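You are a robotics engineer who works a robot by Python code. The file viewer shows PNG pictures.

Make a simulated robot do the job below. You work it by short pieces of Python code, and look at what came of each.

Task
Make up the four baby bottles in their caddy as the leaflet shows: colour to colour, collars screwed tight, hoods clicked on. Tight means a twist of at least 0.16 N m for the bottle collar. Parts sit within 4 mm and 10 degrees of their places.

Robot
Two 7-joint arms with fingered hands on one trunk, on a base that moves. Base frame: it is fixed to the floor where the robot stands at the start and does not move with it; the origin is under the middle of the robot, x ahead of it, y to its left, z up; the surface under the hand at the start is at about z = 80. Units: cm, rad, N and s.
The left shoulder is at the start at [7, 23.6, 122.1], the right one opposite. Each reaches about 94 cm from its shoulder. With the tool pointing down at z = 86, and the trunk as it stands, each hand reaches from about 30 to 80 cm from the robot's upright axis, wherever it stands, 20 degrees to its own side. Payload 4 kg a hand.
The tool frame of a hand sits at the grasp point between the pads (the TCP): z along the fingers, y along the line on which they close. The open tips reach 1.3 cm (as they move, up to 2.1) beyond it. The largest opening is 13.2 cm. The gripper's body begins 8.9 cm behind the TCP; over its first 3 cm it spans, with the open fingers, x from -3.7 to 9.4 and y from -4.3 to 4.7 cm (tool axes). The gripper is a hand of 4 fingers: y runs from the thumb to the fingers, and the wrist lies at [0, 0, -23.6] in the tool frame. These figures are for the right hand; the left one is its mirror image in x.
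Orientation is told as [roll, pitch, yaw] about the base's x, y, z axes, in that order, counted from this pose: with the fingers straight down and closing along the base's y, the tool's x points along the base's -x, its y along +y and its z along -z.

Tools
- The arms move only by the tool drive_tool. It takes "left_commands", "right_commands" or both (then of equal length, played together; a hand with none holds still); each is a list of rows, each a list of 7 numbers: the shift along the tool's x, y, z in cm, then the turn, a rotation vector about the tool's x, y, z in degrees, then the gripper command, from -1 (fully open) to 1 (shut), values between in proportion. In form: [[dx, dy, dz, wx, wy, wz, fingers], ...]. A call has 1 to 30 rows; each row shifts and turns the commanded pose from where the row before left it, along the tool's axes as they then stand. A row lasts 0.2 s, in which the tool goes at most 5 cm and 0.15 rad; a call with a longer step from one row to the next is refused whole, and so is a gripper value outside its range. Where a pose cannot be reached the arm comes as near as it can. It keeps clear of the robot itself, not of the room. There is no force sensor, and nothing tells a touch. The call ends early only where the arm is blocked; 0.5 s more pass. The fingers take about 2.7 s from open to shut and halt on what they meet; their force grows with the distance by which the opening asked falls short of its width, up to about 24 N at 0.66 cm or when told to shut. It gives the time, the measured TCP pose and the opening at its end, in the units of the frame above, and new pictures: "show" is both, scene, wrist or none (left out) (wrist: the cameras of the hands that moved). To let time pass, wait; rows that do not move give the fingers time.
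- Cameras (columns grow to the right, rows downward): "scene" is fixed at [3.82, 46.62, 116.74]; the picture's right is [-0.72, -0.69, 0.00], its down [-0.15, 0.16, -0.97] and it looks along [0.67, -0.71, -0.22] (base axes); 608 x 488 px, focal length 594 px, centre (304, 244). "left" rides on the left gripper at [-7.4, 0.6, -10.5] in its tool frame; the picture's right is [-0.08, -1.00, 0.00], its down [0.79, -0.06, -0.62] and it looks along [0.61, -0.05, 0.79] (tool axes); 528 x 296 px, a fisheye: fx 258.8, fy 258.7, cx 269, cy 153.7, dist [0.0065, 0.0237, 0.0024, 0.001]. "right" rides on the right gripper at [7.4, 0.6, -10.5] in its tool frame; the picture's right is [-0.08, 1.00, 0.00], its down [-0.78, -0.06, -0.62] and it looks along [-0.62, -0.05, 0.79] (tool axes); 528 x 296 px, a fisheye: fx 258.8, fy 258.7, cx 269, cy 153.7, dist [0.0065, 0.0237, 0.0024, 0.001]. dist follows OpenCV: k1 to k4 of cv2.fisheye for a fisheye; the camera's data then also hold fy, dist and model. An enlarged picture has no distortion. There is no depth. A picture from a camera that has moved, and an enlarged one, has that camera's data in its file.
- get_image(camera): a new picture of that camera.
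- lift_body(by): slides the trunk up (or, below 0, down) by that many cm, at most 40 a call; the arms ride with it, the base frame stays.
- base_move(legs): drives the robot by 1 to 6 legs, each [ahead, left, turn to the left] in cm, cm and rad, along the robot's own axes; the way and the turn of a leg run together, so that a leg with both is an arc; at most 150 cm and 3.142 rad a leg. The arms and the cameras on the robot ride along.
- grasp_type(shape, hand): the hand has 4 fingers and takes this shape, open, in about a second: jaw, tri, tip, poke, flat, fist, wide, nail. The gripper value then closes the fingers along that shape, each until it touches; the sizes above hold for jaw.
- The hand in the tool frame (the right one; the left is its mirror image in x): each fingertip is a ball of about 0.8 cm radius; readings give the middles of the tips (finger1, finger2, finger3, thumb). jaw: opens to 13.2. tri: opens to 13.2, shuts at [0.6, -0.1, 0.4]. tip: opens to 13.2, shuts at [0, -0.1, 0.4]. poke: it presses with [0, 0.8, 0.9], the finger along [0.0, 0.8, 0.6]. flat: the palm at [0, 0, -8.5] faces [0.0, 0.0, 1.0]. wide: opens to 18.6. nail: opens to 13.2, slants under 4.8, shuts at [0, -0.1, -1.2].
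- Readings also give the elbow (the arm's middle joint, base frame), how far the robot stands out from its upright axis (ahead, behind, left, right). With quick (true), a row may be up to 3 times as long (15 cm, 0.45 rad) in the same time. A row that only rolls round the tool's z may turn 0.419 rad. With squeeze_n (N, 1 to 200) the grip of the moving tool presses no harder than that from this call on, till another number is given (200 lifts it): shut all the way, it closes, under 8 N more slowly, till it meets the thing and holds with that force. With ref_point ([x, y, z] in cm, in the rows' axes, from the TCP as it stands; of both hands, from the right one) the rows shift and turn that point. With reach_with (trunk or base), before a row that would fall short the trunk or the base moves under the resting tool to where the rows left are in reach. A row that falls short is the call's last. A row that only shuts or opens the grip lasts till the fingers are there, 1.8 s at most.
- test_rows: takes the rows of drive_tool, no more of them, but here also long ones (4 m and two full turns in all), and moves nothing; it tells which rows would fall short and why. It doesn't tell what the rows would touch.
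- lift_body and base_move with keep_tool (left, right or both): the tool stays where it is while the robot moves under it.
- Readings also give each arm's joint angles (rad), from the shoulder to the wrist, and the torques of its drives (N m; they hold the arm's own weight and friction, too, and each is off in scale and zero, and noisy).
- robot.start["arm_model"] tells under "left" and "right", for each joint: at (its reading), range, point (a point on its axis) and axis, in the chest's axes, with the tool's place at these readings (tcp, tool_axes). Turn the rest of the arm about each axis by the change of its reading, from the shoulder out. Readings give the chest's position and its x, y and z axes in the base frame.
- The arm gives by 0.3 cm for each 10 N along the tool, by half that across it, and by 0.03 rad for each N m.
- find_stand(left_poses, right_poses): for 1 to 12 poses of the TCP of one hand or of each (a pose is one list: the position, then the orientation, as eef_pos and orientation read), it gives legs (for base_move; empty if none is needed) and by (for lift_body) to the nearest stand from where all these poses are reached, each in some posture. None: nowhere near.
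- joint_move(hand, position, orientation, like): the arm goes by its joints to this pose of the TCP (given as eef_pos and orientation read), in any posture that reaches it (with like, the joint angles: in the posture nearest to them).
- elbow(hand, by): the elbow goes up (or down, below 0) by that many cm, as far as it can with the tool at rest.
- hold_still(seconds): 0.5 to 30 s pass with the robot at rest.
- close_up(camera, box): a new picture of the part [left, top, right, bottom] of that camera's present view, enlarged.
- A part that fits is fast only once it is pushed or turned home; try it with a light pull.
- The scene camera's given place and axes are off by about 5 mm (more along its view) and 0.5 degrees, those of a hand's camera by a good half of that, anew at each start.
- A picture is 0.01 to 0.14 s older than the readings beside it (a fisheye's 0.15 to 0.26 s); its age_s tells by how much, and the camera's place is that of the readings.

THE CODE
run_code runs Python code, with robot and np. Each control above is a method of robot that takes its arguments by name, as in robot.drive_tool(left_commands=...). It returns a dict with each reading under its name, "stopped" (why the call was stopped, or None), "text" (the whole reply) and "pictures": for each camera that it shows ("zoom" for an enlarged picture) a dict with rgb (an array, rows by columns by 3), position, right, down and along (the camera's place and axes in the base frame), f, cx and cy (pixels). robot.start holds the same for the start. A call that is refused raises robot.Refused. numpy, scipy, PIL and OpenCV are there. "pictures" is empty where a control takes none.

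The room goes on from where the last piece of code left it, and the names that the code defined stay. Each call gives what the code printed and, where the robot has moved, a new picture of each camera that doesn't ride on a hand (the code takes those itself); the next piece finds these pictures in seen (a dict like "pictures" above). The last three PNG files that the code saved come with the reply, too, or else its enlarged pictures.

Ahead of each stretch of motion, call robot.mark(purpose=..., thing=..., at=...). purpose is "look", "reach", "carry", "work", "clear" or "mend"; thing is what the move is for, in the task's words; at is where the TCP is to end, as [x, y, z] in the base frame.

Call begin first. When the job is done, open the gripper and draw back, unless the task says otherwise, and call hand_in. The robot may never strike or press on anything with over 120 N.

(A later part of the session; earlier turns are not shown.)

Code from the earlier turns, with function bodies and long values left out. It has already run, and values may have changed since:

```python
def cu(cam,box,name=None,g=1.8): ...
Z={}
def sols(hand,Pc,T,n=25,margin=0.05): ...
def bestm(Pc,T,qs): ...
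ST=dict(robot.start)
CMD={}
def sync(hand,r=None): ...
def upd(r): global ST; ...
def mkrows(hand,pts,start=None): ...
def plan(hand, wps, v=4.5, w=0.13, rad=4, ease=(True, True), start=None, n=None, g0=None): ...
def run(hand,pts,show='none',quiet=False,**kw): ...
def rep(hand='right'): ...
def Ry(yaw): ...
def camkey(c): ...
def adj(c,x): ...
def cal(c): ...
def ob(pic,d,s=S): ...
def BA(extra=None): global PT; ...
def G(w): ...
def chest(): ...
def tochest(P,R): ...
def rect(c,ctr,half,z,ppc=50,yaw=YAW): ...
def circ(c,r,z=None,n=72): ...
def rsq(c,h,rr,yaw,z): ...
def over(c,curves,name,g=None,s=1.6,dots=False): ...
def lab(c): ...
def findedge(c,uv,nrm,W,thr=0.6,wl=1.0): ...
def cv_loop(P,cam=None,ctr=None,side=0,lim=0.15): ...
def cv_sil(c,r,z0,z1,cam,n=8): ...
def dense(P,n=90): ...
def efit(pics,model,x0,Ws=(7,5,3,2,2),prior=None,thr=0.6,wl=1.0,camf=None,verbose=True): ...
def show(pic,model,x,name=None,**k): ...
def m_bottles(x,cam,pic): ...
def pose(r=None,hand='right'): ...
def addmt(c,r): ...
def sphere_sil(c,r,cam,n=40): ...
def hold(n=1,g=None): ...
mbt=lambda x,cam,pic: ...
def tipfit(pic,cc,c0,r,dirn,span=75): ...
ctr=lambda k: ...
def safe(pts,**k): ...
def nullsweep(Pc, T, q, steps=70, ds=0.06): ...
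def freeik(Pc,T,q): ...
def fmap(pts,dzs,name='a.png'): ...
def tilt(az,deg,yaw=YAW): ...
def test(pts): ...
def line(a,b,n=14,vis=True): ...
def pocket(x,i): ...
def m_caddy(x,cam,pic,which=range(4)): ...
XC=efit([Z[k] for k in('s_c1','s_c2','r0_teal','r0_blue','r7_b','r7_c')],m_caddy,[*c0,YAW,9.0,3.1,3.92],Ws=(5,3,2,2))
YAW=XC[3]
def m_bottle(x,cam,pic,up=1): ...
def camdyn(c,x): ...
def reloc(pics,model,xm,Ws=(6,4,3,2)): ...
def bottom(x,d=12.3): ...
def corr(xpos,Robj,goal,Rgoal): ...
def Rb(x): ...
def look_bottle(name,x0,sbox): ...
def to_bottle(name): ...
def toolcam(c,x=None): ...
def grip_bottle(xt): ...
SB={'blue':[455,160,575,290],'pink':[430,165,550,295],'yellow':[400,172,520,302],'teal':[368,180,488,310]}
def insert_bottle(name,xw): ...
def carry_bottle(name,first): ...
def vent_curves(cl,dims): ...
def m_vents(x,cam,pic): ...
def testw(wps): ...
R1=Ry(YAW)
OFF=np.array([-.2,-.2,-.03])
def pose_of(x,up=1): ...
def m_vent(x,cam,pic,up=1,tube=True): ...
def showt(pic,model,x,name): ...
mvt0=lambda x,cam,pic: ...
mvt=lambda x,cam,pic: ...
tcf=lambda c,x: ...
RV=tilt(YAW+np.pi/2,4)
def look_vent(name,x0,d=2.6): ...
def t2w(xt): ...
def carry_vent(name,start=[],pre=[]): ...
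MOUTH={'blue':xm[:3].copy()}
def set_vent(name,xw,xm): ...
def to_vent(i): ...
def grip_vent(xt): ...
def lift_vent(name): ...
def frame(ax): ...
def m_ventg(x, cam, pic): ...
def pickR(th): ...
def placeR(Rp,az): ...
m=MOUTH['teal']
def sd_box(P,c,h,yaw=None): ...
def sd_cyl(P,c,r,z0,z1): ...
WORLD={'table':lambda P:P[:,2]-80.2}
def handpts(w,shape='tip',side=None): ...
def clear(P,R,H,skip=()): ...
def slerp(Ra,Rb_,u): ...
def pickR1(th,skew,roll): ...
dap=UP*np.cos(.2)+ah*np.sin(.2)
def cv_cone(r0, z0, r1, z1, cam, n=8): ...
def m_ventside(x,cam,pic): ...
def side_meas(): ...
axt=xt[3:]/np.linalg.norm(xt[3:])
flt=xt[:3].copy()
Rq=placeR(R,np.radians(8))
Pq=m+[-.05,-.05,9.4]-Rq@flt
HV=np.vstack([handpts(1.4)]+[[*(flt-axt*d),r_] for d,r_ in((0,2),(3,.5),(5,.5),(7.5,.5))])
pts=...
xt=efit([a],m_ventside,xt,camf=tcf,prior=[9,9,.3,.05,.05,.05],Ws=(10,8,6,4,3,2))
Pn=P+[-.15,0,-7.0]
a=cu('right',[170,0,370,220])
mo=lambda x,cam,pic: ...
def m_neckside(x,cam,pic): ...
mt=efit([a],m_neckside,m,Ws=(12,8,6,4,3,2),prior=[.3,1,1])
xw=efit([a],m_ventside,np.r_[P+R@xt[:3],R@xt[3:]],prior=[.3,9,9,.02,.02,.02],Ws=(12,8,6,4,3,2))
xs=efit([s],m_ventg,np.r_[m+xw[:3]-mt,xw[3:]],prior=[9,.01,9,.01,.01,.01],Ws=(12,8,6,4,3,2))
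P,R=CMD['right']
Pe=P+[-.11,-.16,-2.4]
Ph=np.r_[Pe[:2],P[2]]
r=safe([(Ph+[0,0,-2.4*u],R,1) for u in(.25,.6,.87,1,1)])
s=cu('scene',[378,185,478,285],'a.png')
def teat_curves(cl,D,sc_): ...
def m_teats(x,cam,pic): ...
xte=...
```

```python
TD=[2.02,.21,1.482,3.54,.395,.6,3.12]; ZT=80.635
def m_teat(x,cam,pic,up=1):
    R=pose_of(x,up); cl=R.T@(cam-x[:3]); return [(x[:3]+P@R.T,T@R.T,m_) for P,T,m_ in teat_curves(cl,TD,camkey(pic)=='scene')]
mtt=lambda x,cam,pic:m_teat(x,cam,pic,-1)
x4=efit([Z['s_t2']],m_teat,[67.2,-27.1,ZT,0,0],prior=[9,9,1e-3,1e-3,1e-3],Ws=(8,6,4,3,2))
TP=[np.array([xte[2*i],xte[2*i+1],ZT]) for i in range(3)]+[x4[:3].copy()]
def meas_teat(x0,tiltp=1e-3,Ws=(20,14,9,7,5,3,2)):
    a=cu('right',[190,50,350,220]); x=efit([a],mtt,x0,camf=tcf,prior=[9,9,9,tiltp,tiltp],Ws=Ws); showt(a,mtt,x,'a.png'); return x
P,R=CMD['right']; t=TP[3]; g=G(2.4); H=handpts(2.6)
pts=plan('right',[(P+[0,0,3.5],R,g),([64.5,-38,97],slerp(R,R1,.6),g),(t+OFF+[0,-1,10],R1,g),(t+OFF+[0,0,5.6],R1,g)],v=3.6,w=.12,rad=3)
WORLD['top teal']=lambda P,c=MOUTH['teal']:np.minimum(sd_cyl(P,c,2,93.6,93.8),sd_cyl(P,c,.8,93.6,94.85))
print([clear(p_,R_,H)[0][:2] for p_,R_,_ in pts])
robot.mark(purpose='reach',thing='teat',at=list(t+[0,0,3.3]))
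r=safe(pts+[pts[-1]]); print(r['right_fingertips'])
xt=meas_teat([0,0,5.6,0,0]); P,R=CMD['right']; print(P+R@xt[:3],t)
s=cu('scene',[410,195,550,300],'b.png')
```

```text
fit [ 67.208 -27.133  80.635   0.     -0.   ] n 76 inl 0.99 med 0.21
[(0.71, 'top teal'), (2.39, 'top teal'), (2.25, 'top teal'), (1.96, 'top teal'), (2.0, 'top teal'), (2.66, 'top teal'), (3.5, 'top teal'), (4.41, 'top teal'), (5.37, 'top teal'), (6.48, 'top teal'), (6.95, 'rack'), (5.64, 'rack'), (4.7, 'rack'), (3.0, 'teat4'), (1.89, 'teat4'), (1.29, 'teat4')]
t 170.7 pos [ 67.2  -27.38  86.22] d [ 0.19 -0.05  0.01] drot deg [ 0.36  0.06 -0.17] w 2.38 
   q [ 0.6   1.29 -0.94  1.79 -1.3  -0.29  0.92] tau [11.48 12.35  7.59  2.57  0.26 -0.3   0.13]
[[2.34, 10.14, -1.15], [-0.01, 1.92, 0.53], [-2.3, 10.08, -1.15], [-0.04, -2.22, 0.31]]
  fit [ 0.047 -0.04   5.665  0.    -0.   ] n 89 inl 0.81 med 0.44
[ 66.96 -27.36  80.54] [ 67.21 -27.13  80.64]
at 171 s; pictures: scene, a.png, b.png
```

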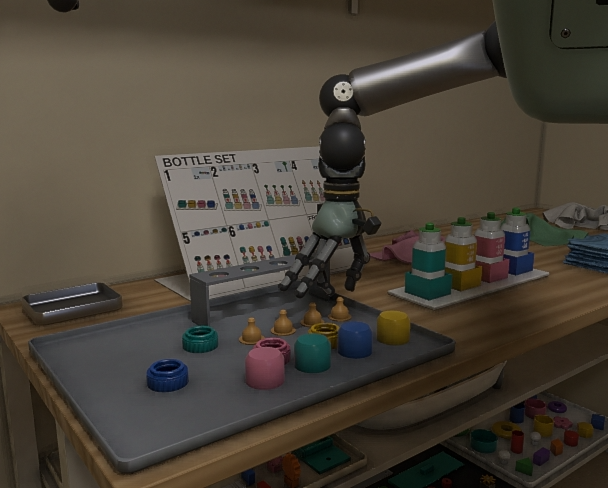

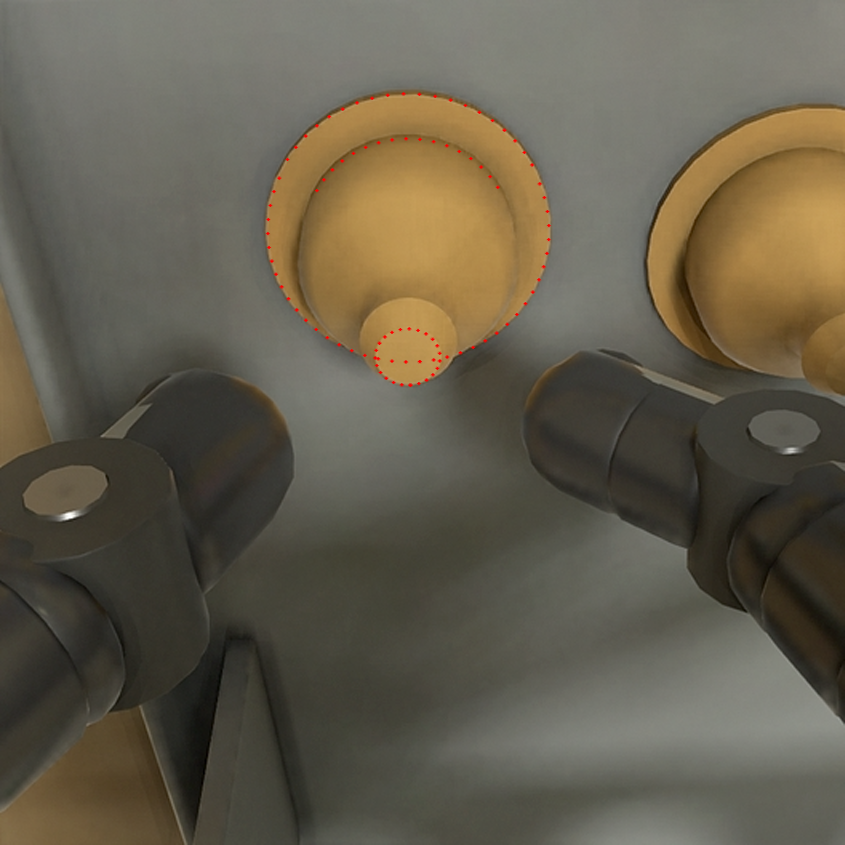

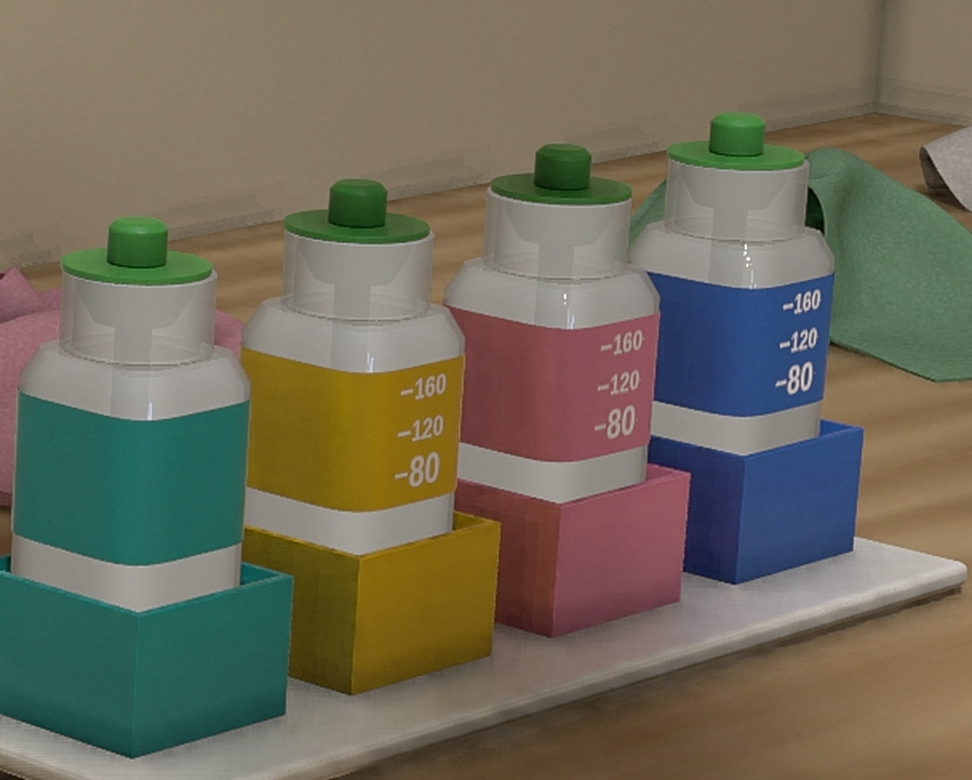

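```python
def grip_teat(xt):
    P,R=CMD['right']; b=P+R@xt[:3]; b[2]=.5*b[2]+.5*(ZT-.03); tg=b+[0,0,2.88]-RV@[0,-.06,.4]
    r=run('right',[(P+(tg-P)*.4,RV,G(2.0)),(P+(tg-P)*.85,RV,G(2.0)),(tg,RV,G(2.0)),(tg,RV,G(2.0)),(tg,RV,1),(tg,RV,1)],squeeze_n=6); print(r['right_fingertips'])
    return meas_teat([*(RV.T@(b-tg)),.07,0],.1,Ws=(12,9,7,5,3,2))
xt=grip_teat(xt)
s=cu('scene',[295,265,385,337],'b.png')
```

```text
t 172.8 pos [ 66.95 -27.44  83.88] d [-0.01 -0.11  0.02] drot deg [ 0.16  0.21 -0.2 ] w 0.61 
   q [ 0.54  1.31 -0.95  1.76 -1.16 -0.25  0.85] tau [11.23 12.93  7.45  2.58  0.29 -0.28  0.1 ]
[[2.25, 9.24, -0.46], [-0.03, 1.18, 0.53], [-2.31, 9.54, -0.64], [0.01, -1.29, 0.43]]
  fit [-0.078 -0.207  3.147  0.068  0.006] n 69 inl 0.87 med 0.33
at 173 s; pictures: scene, a.png, b.png
```

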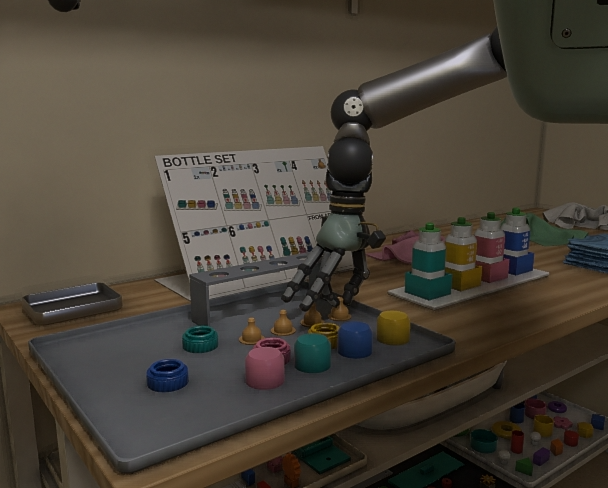

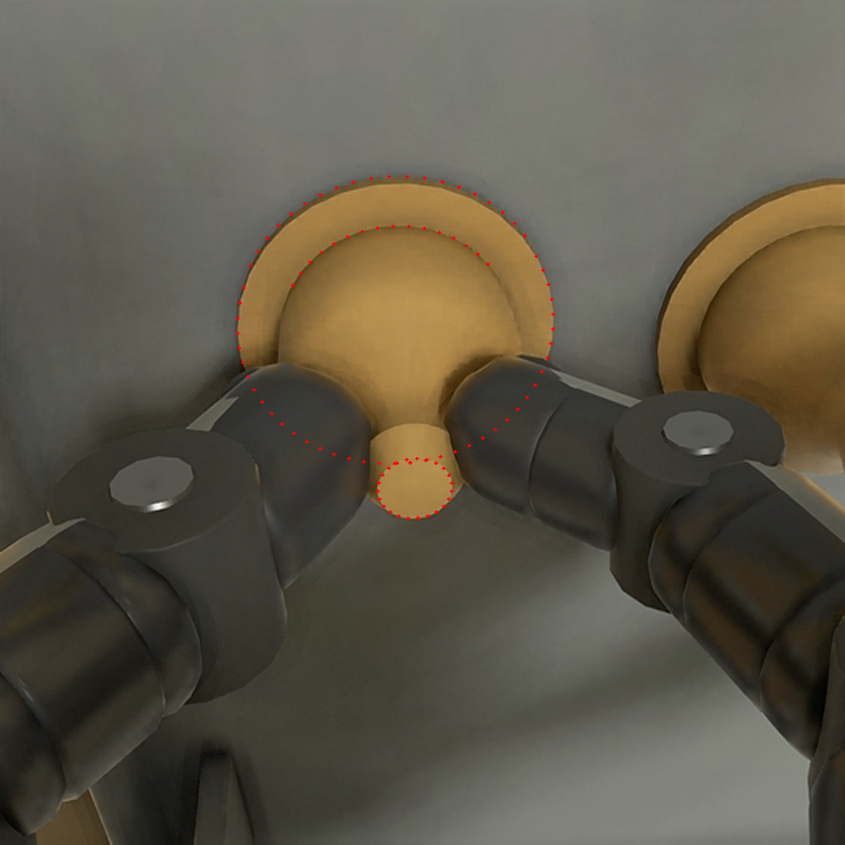

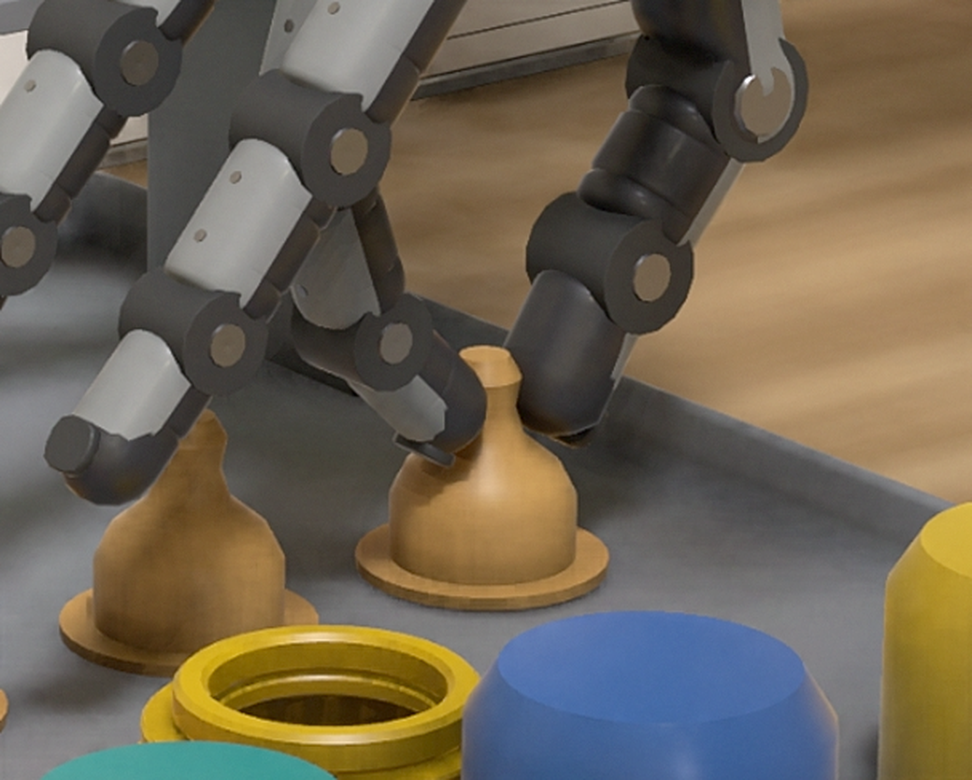

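```python
def look_teat(name,x0):
    a=cu('right',[160,0,400,240]); c=cu('right',[310,0,528,130]) if name!='teal' else cu('right',[20,0,238,130]); b=SB[name]; s=cu('scene',[b[0]+10,b[1]+10,b[2]-10,b[1]+110])
    reloc([a,c],m_caddy,XC)
    mb=lambda x,cam,pic:m_bottle(x,cam,pic)[(0 if camkey(pic)=='scene' else 2):]
    xb_=efit([a,s],mb,[*MOUTH[name],YAW,0,0],Ws=(5,3,2,2),prior=[1,1,.05,1,.003,.003])
    x=efit([a,s],m_teat,x0,Ws=(12,9,7,5,3,2,2),prior=[9,9,9,.2,.2])
    print('mouth',xb_[:3],'part-mouth',x[:3]-xb_[:3],'tilt',np.degrees(x[3:]))
    both=lambda _,cam,pic:mb(xb_,cam,pic)+m_teat(x,cam,pic)
    show(s,both,x,'a.png');show(a,both,x,'b.png'); return x,xb_
def carry_teat(name,xt):
    P,R=CMD['right']; q=MOUTH[name]
    robot.mark(purpose='carry',thing='teat',at=[q[0],q[1],97])
    r=safe([(P+[0,0,d],R,1) for d in(.5,1.5,2.7,3.5)]); x=meas_teat(xt,.1,Ws=(12,9,7,5,3,2))
    assert abs(x[:3]-xt[:3]).max()<.35 and .4<r['right_width']<1.0,'grip doubtful'
    P,R=CMD['right']; tl=tilt(np.radians(70),9); e=np.r_[q[:2]-.05,95.5]-RV@x[:3]
    wps=[(P+[0,-1,4],R,1),([69,-35,95.5],tl,1)]+([([68.5,-44,99],tl,1),([q[0]+5,q[1]+3,99.8],RV,1)] if name!='teal' else [([65.5,-42,99.8],tl,1)])+[(e+[0,0,.9],RV,1),(e,RV,1)]
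    if P[1]<-25: wps=wps[:1]+wps[1:]
    pts=plan('right',wps,v=3.6,rad=3); HT=np.vstack([handpts(1),[[0,0,2,1.5]],[[2*np.cos(a_),2*np.sin(a_),3.1,.2] for a_ in np.arange(0,6.3,.4)]])
    c=min(clear(p_,R_,HT,skip=('teat1','teat2','teat3','teat4'))[0] for p_,R_,_ in pts); print(c); assert c[0]>.25
    r=safe(pts+[pts[-1]]); print(r['right_fingertips'])
    x=meas_teat(x,.1,Ws=(12,9,7,5,3,2))
    return look_teat(name,t2w(x))
xw,xm=carry_teat('blue',xt)
```

```text
t 174.0 pos [ 66.93 -27.41  87.39] d [-0.03 -0.08  0.03] drot deg [ 0.14  0.09 -0.08] w 0.57 
   q [ 0.57  1.36 -0.92  1.84 -1.23 -0.22  0.91] tau [11.64 12.17  7.88  2.06  0.19 -0.17  0.09]
  fit [-0.106 -0.208  3.196  0.078  0.013] n 80 inl 0.95 med 0.48
(0.36, 'top blue', (0.0, 0.0, 2.0))
t 179.1 pos [ 57.93 -74.3   98.57] d [-0.16 -0.13 -0.13] drot deg [ 0.04  0.17 -0.37] w 0.59 
   q [ 0.42  1.79 -1.29  0.87 -0.98  0.75 -0.12] tau [ 2.06 23.33  3.65 -4.95  0.18 -0.21  0.05]
[[2.26, 8.98, -0.3], [-0.03, 1.18, 0.53], [-2.29, 9.03, -0.23], [-0.03, -1.31, 0.37]]
  fit [-0.157 -0.186  3.185  0.059  0.001] n 74 inl 0.91 med 0.26
  fit [ 0.03   0.046  0.085 -0.001  0.    -0.001] n 262 inl 0.90 med 0.26
  fit [ 58.234 -74.131  93.577  -0.161  -0.001  -0.002] n 223 inl 0.96 med 0.25
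  fit [ 58.347 -74.108  95.372   0.012   0.005] n 148 inl 0.78 med 0.29
mouth [ 58.23 -74.13  93.58] part-mouth [0.11 0.02 1.8 ] tilt [0.67 0.28]
at 179 s; pictures: scene, a.png, b.png
```

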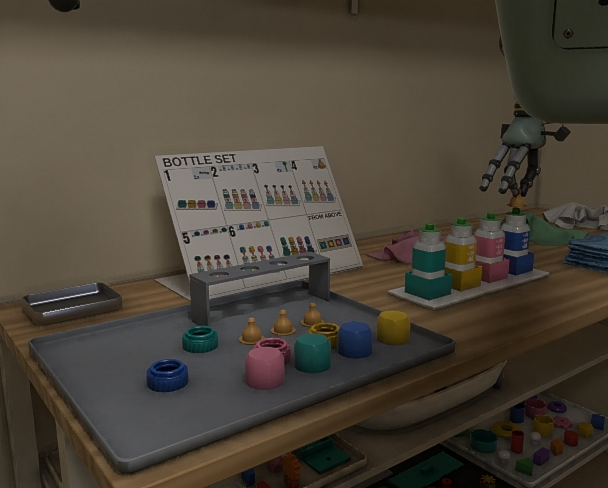

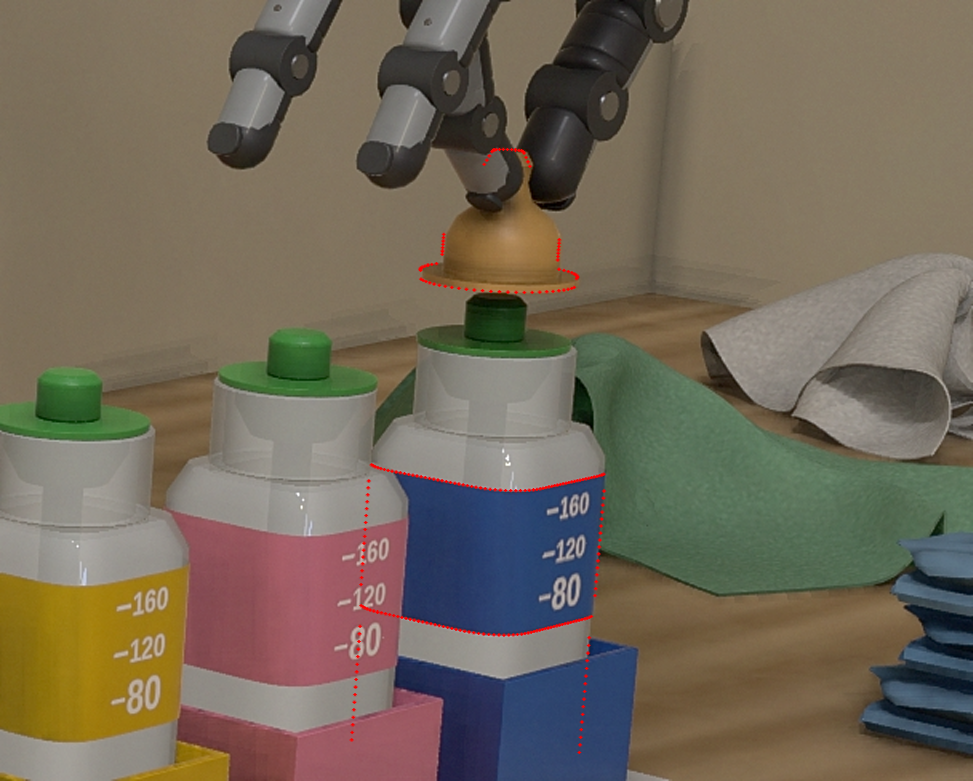

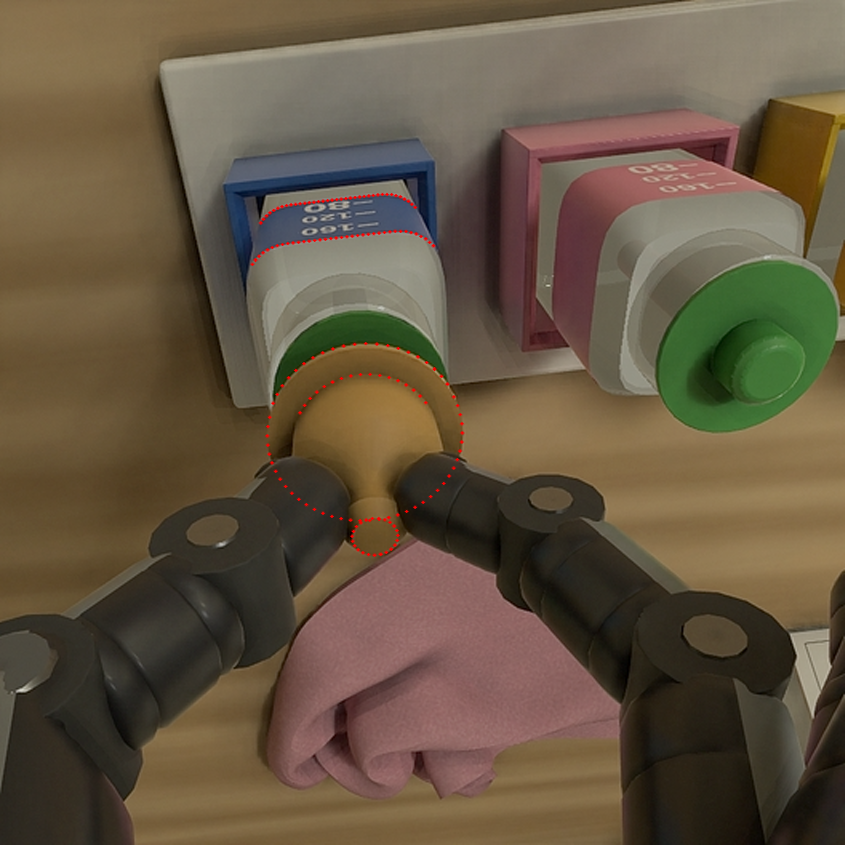

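```python
def lower_teat(name,xw,xm):
    P,R=CMD['right']; d=xm[:3]+[0,0,.24]-xw[:3]; Pe=P+d; Ph=np.r_[Pe[:2],P[2]]
    run('right',[(Ph+[0,0,d[2]*u],R,1) for u in(.3,.7,.95,1,1)])
    return look_teat(name,np.r_[xm[:3]+[0,0,.25],xw[3:]])
xw,xm=lower_teat('blue',xw,xm)
```

```text
t 180.3 pos [ 57.83 -74.12  97.06] d [-0.14  0.08 -0.09] drot deg [ 0.04  0.17 -0.37] w 0.59 
   q [ 0.46  1.77 -1.34  0.87 -0.94  0.74 -0.1 ] tau [ 2.82 22.95  3.58 -4.85  0.15 -0.3   0.1 ]
  fit [ 0.025 -0.106  0.098 -0.    -0.001 -0.   ] n 260 inl 0.89 med 0.26
  fit [ 58.242 -74.143  93.569  -0.158  -0.001  -0.001] n 224 inl 0.96 med 0.24
  fit [ 58.12  -74.002  93.798   0.009  -0.001] n 148 inl 0.93 med 0.24
mouth [ 58.24 -74.14  93.57] part-mouth [-0.12  0.14  0.23] tilt [ 0.51 -0.07]
at 180 s; pictures: scene, a.png, b.png
```

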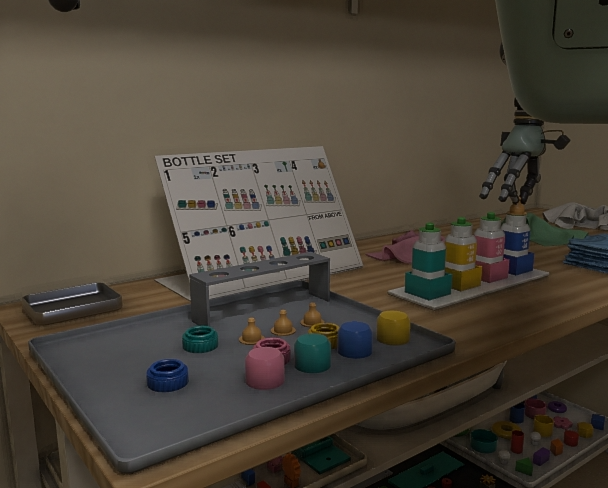

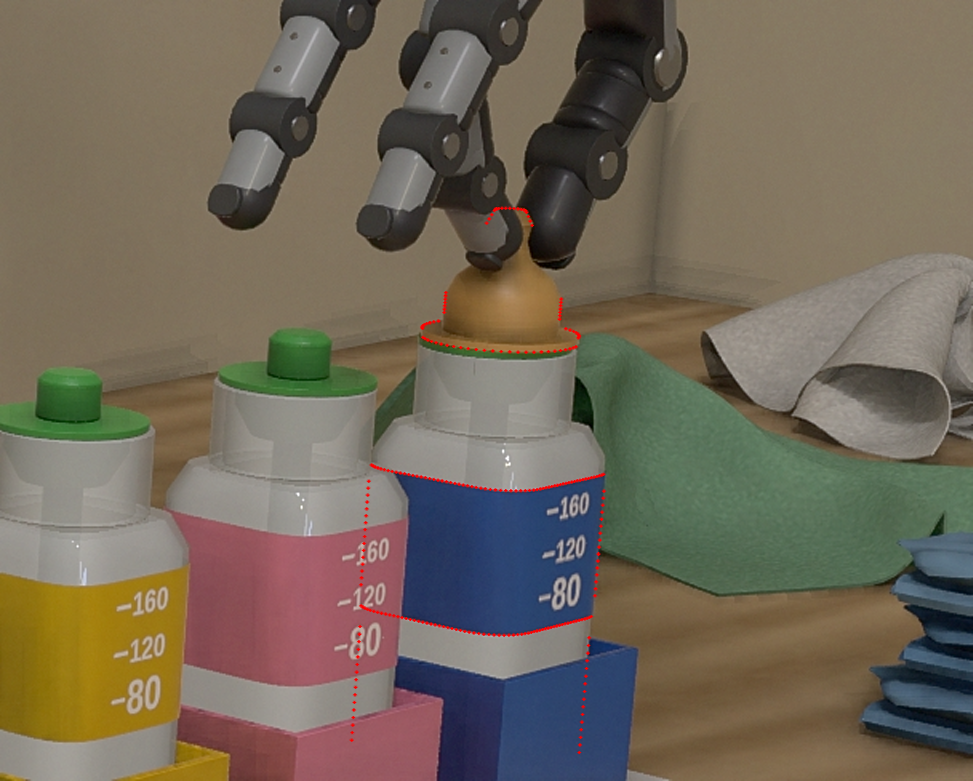

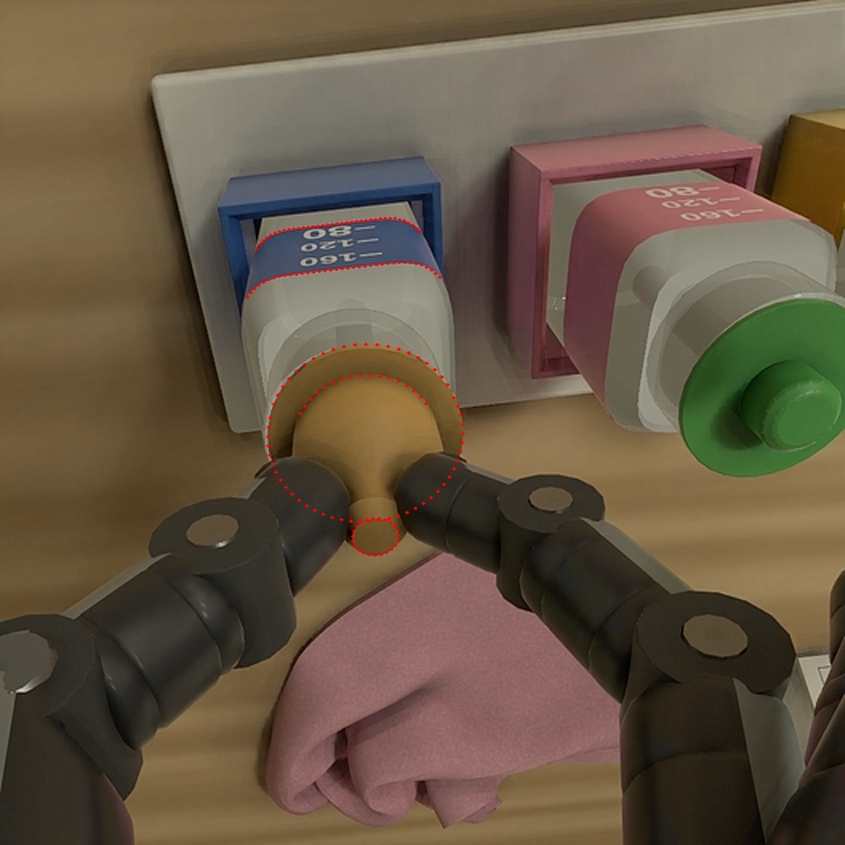

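```python
def nudge_teat(name,xw,xm,k=1.0):
    P,R=CMD['right']; d=(xm[:3]+[0,0,.25]-xw[:3]); d[:2]*=k
    run('right',[(P+d,R,1)]*2)
    return look_teat(name,np.r_[xm[:3]+[0,0,.25],xw[3:]])
xw,xm=nudge_teat('blue',xw,xm)
```

```text
t 180.8 pos [ 57.82 -74.39  97.09] d [-0.28 -0.05 -0.08] drot deg [ 0.02  0.06 -0.37] w 0.59 
   q [ 0.44  1.76 -1.33  0.85 -0.94  0.75 -0.11] tau [ 2.14 22.15  3.54 -5.38  0.06 -0.19  0.02]
  fit [ 0.29  -0.137  0.061  0.    -0.     0.   ] n 262 inl 0.89 med 0.27
  fit [ 58.246 -74.146  93.566  -0.157  -0.     -0.002] n 222 inl 0.96 med 0.25
  fit [ 58.153 -74.002  93.834   0.009  -0.005] n 148 inl 0.89 med 0.25
mouth [ 58.25 -74.15  93.57] part-mouth [-0.09  0.14  0.27] tilt [ 0.53 -0.26]
at 181 s; pictures: scene, a.png, b.png
```

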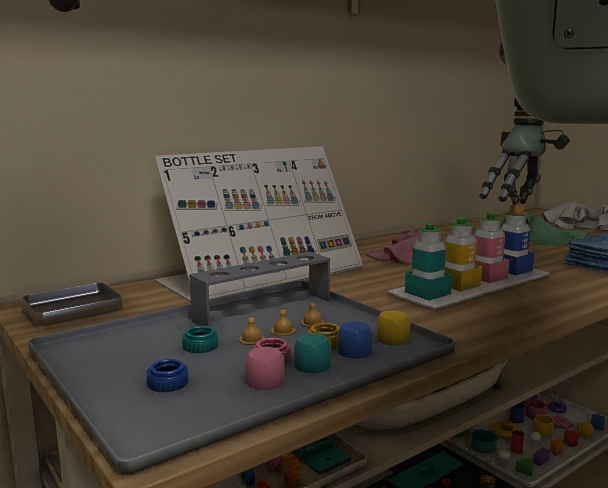

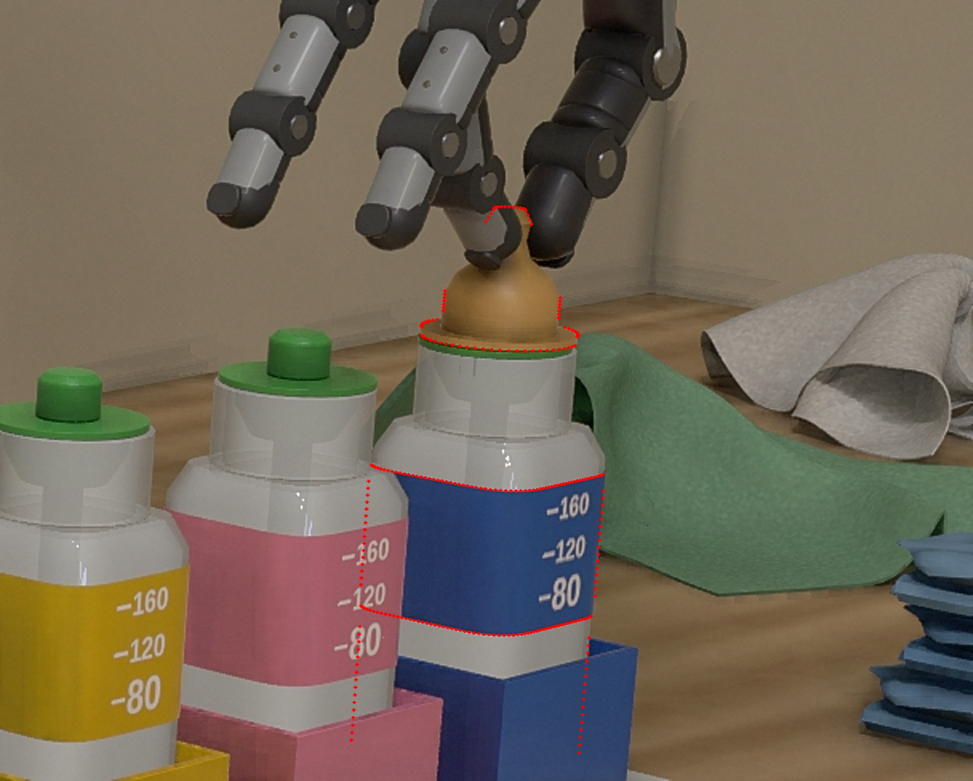

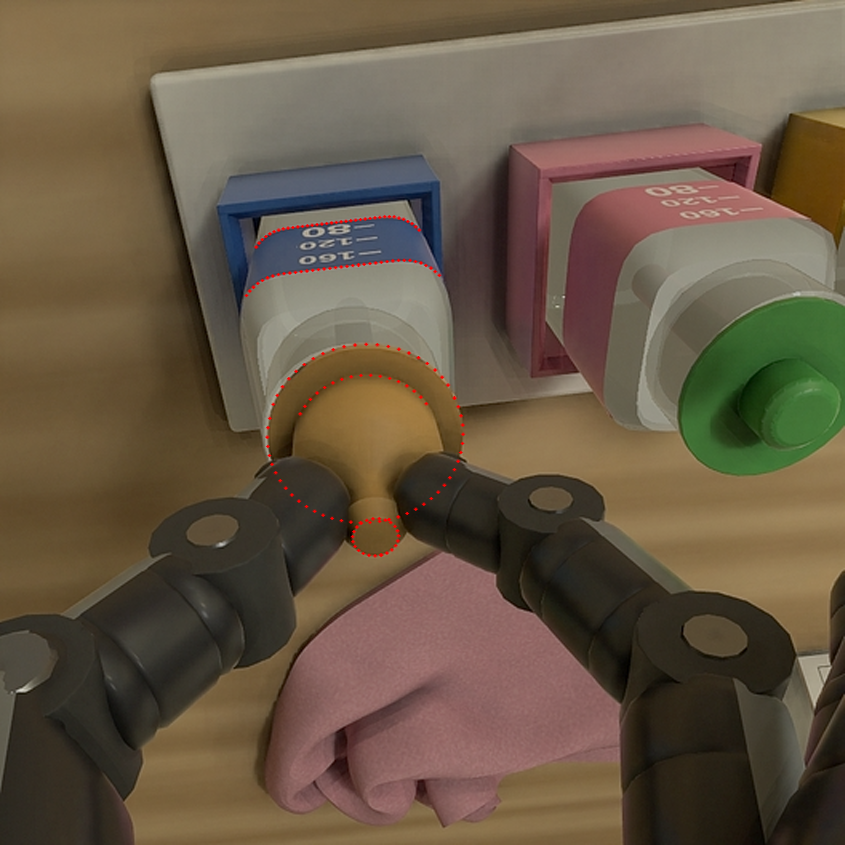

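```python
def settle():
    upd(robot.hold_still(seconds=0.5))
settle(); rep()
xw,xm=look_teat('blue',xw)
```

```text
t 181.3 pos [ 57.8  -74.36  97.07] d [-0.3  -0.02 -0.1 ] drot deg [ 0.04  0.17 -0.37] w 0.59 
   q [ 0.44  1.76 -1.33  0.85 -0.94  0.75 -0.11] tau [ 1.93 22.26  3.32 -5.29  0.11 -0.2   0.1 ]
  fit [ 0.202 -0.026  0.119 -0.001 -0.001  0.001] n 259 inl 0.88 med 0.28
  fit [ 58.246 -74.151  93.568  -0.158  -0.001  -0.001] n 222 inl 0.97 med 0.25
  fit [ 58.237 -74.115  93.806   0.004  -0.002] n 149 inl 0.93 med 0.25
mouth [ 58.25 -74.15  93.57] part-mouth [-0.01  0.04  0.24] tilt [ 0.2 -0.1]
at 181 s; pictures: scene, a.png, b.png
```

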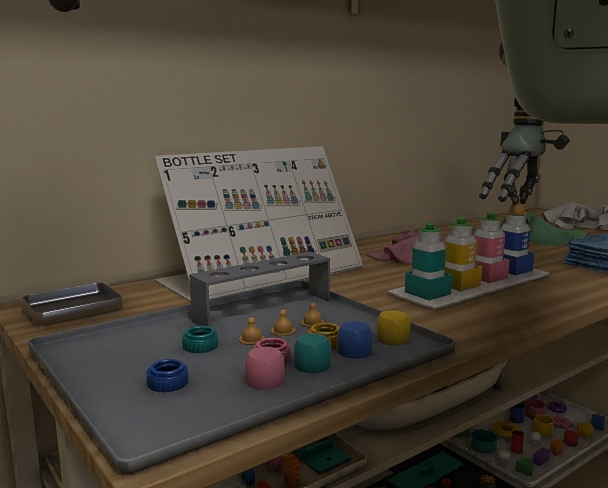

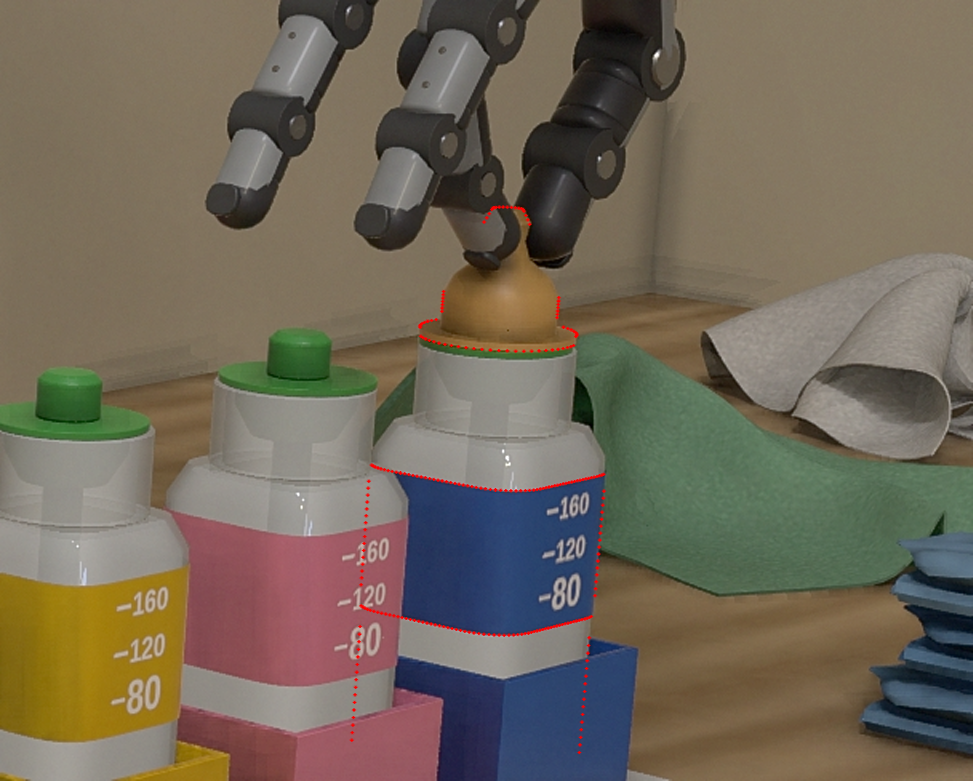

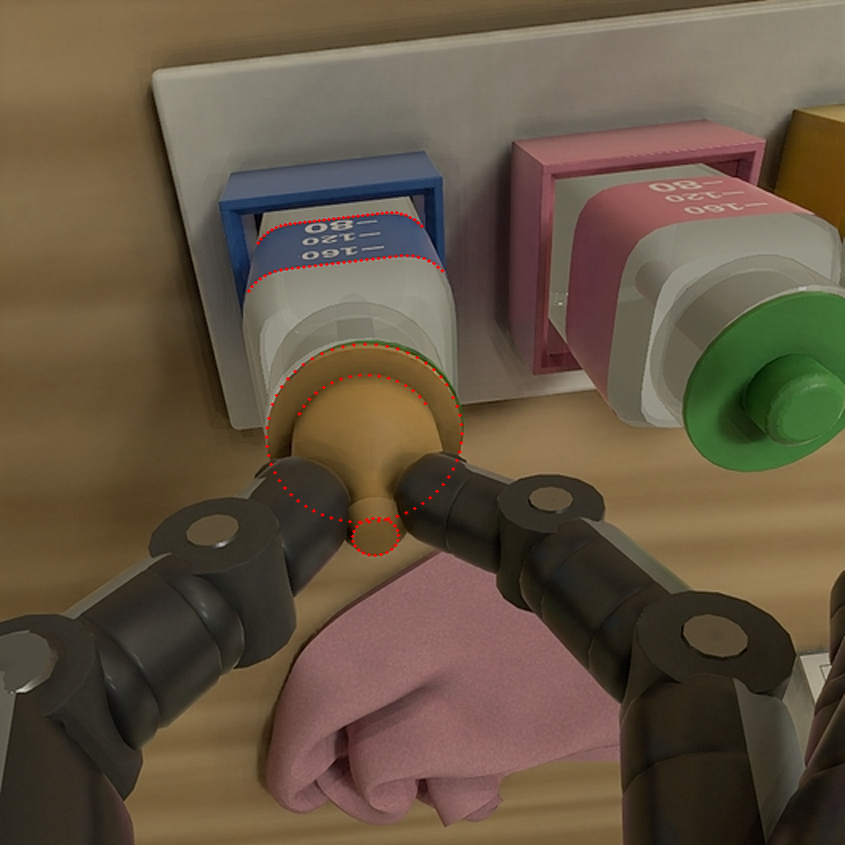

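```python
def to_teat(i):
    P,R=CMD['right']; t=TP[i]; g=G(2.2); tl=tilt(np.radians(70),9)
    robot.mark(purpose='clear',thing='teat',at=list(P+[0,0,3]))
    run('right',[(P,R,G(1.6)),(P+[0,0,.2],R,g)],quiet=True)
    wps=[(P+[0,0,3.2],R,g)]+([([66.5,-44,99],tl,g)] if P[1]<-52 else [])+[([68,-34,94],tl,g),(t+OFF+[-.3,-2,9.5],RV,g),(t+OFF+[0,0,5.4],RV,g)]
    pts=plan('right',wps,v=4.2,rad=3); c=min(clear(p_,R_,handpts(2.2),skip=['teat%d'%(j+1) for j in range(i,4)])[0] for p_,R_,_ in pts[1:]); print(c); assert c[0]>.4
    robot.mark(purpose='reach',thing='teat',at=list(t+[0,0,3.3]))
    r=safe(pts+[pts[-1]]*2); P,R=CMD['right']
    x=meas_teat([*(R.T@(t+OFF-P)),.07,0]); print(P+R@x[:3],t); return x
def addteat(n): WORLD['top '+n]=lambda P,c=MOUTH[n]:np.minimum(np.minimum(sd_cyl(P,c,2,93.6,94.0),sd_cyl(P,c,1.5,93.6,95.6)),sd_cyl(P,c,.6,93.6,97.35))
xt=to_teat(2); addteat('blue')
xt=grip_teat(xt)
s=cu('scene',[410,195,550,300],'b.png')
```

```text
(1.99, 'teat2', (-2.0, 8.0, 0.0))
t 187.8 pos [ 68.63 -22.2   86.07] d [ 0.1  -0.13  0.06] drot deg [ 0.15  0.15 -0.37] w 2.3 
   q [ 0.81  1.23 -1.14  1.78 -1.26 -0.26  0.99] tau [12.82  9.7   7.79  2.24  0.38 -0.18  0.07]
  fit [-0.078 -0.461  5.393  0.07  -0.   ] n 87 inl 0.87 med 0.27
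[ 68.59 -22.17  80.59] [ 68.73 -21.87  80.64]
t 190.0 pos [ 68.68 -22.32  84.11] d [ 0.09 -0.18  0.23] drot deg [ 0.15  0.15 -0.37] w 0.93 
   q [ 0.78  1.21 -1.16  1.74 -1.21 -0.27  0.96] tau [13.28  9.14  7.75  2.18  0.31 -0.26  0.07]
[[2.28, 9.43, -0.47], [0.0, 1.23, 0.44], [-2.27, 9.63, -0.67], [0.01, -1.26, 0.3]]
  fit [ 0.107 -0.211  3.221  0.081  0.004] n 71 inl 0.85 med 0.24
at 190 s; pictures: scene, a.png, b.png
```

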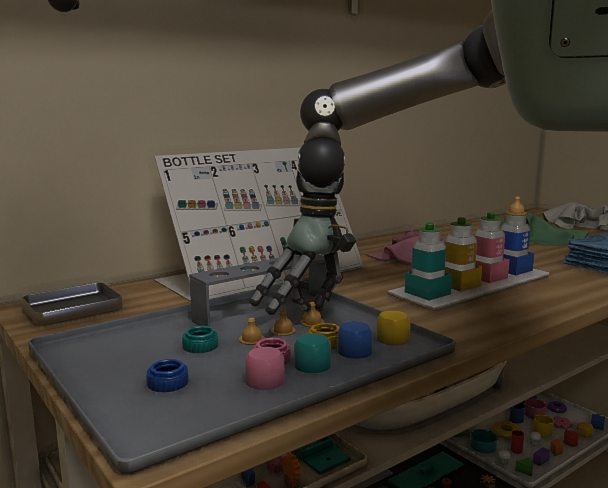

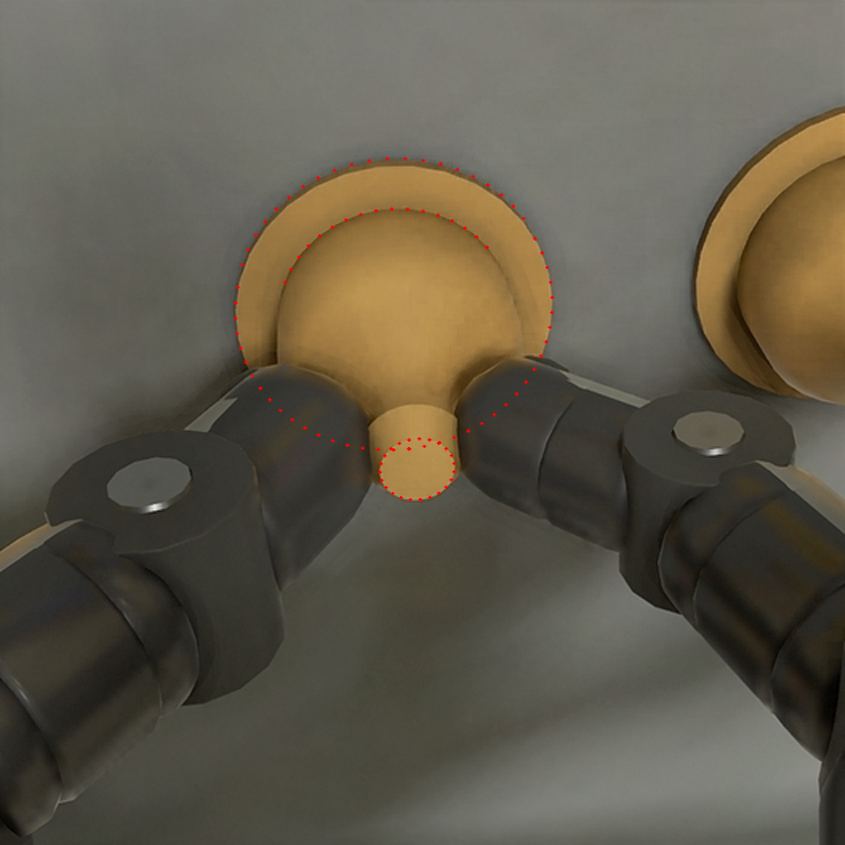

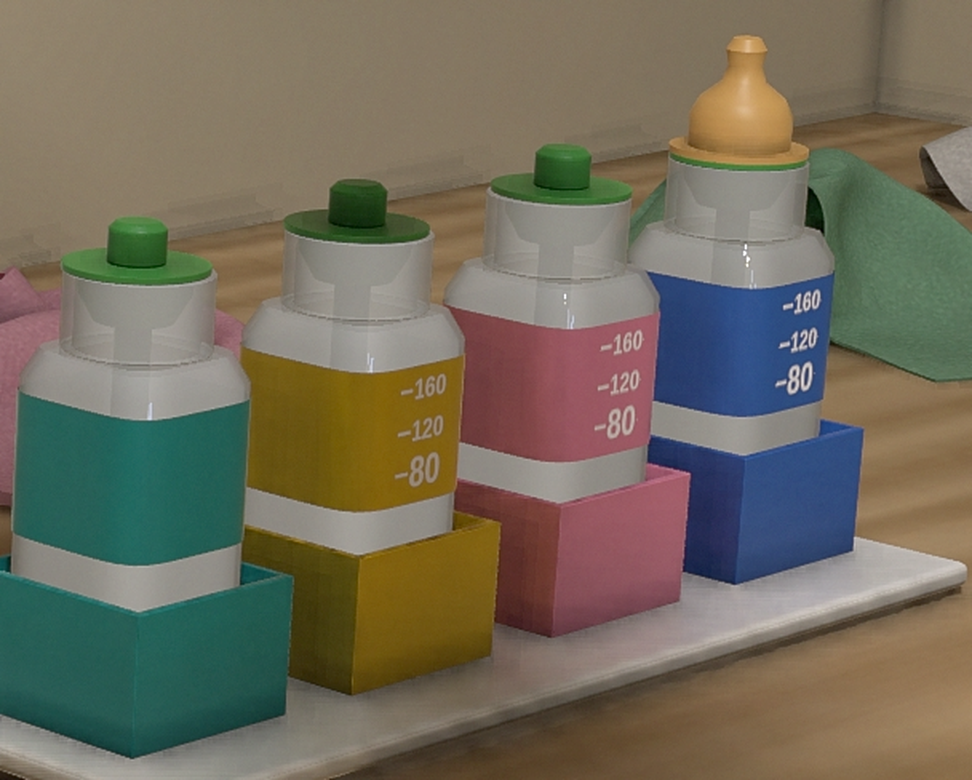

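```python
_lt=look_teat
def look_teat(name,x0):
    settle(); return _lt(name,x0)
def firm(wmax):
    for i in range(3):
        if ST['right_width']<=wmax: break
        settle(); print('w',ST['right_width'])
firm(.8)
xw,xm=carry_teat('pink',xt)
```

```text
w 0.93
w 0.93
w 0.93
t 192.7 pos [ 68.7  -22.11  87.53] d [0.11 0.03 0.15] drot deg [ 0.12 -0.02 -0.43] w 0.93 
   q [ 0.82  1.24 -1.12  1.81 -1.29 -0.24  1.02] tau [13.63  8.61  7.99  1.73  0.18 -0.2   0.09]
  fit [ 0.081 -0.24   3.21   0.092  0.002] n 78 inl 0.94 med 0.28
(0.37, 'top pink', (0.0, 0.0, 2.0))
t 196.9 pos [ 59.6  -65.48  98.87] d [-0.05 -0.16  0.15] drot deg [ 0.15  0.15 -0.14] w 0.93 
   q [ 0.69  1.93 -1.33  1.31 -1.04  0.48  0.08] tau [ 2.16 17.65  6.18 -3.55  0.17 -0.19  0.1 ]
[[2.35, 9.09, -0.4], [0.03, 1.32, 0.5], [-2.31, 9.05, -0.3], [0.01, -1.26, 0.3]]
  fit [ 0.052 -0.196  3.267  0.077  0.006] n 74 inl 0.88 med 0.19
  fit [ 0.122 -0.011  0.258 -0.001 -0.     0.   ] n 248 inl 0.90 med 0.26
  fit [ 59.67  -65.334  93.557  -0.178  -0.001  -0.001] n 227 inl 0.96 med 0.24
  fit [ 59.827 -65.129  95.47   -0.005   0.005] n 141 inl 0.92 med 0.26
mouth [ 59.67 -65.33  93.56] part-mouth [0.16 0.2  1.91] tilt [-0.29  0.31]
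at 197 s; pictures: scene, a.png, b.png
```

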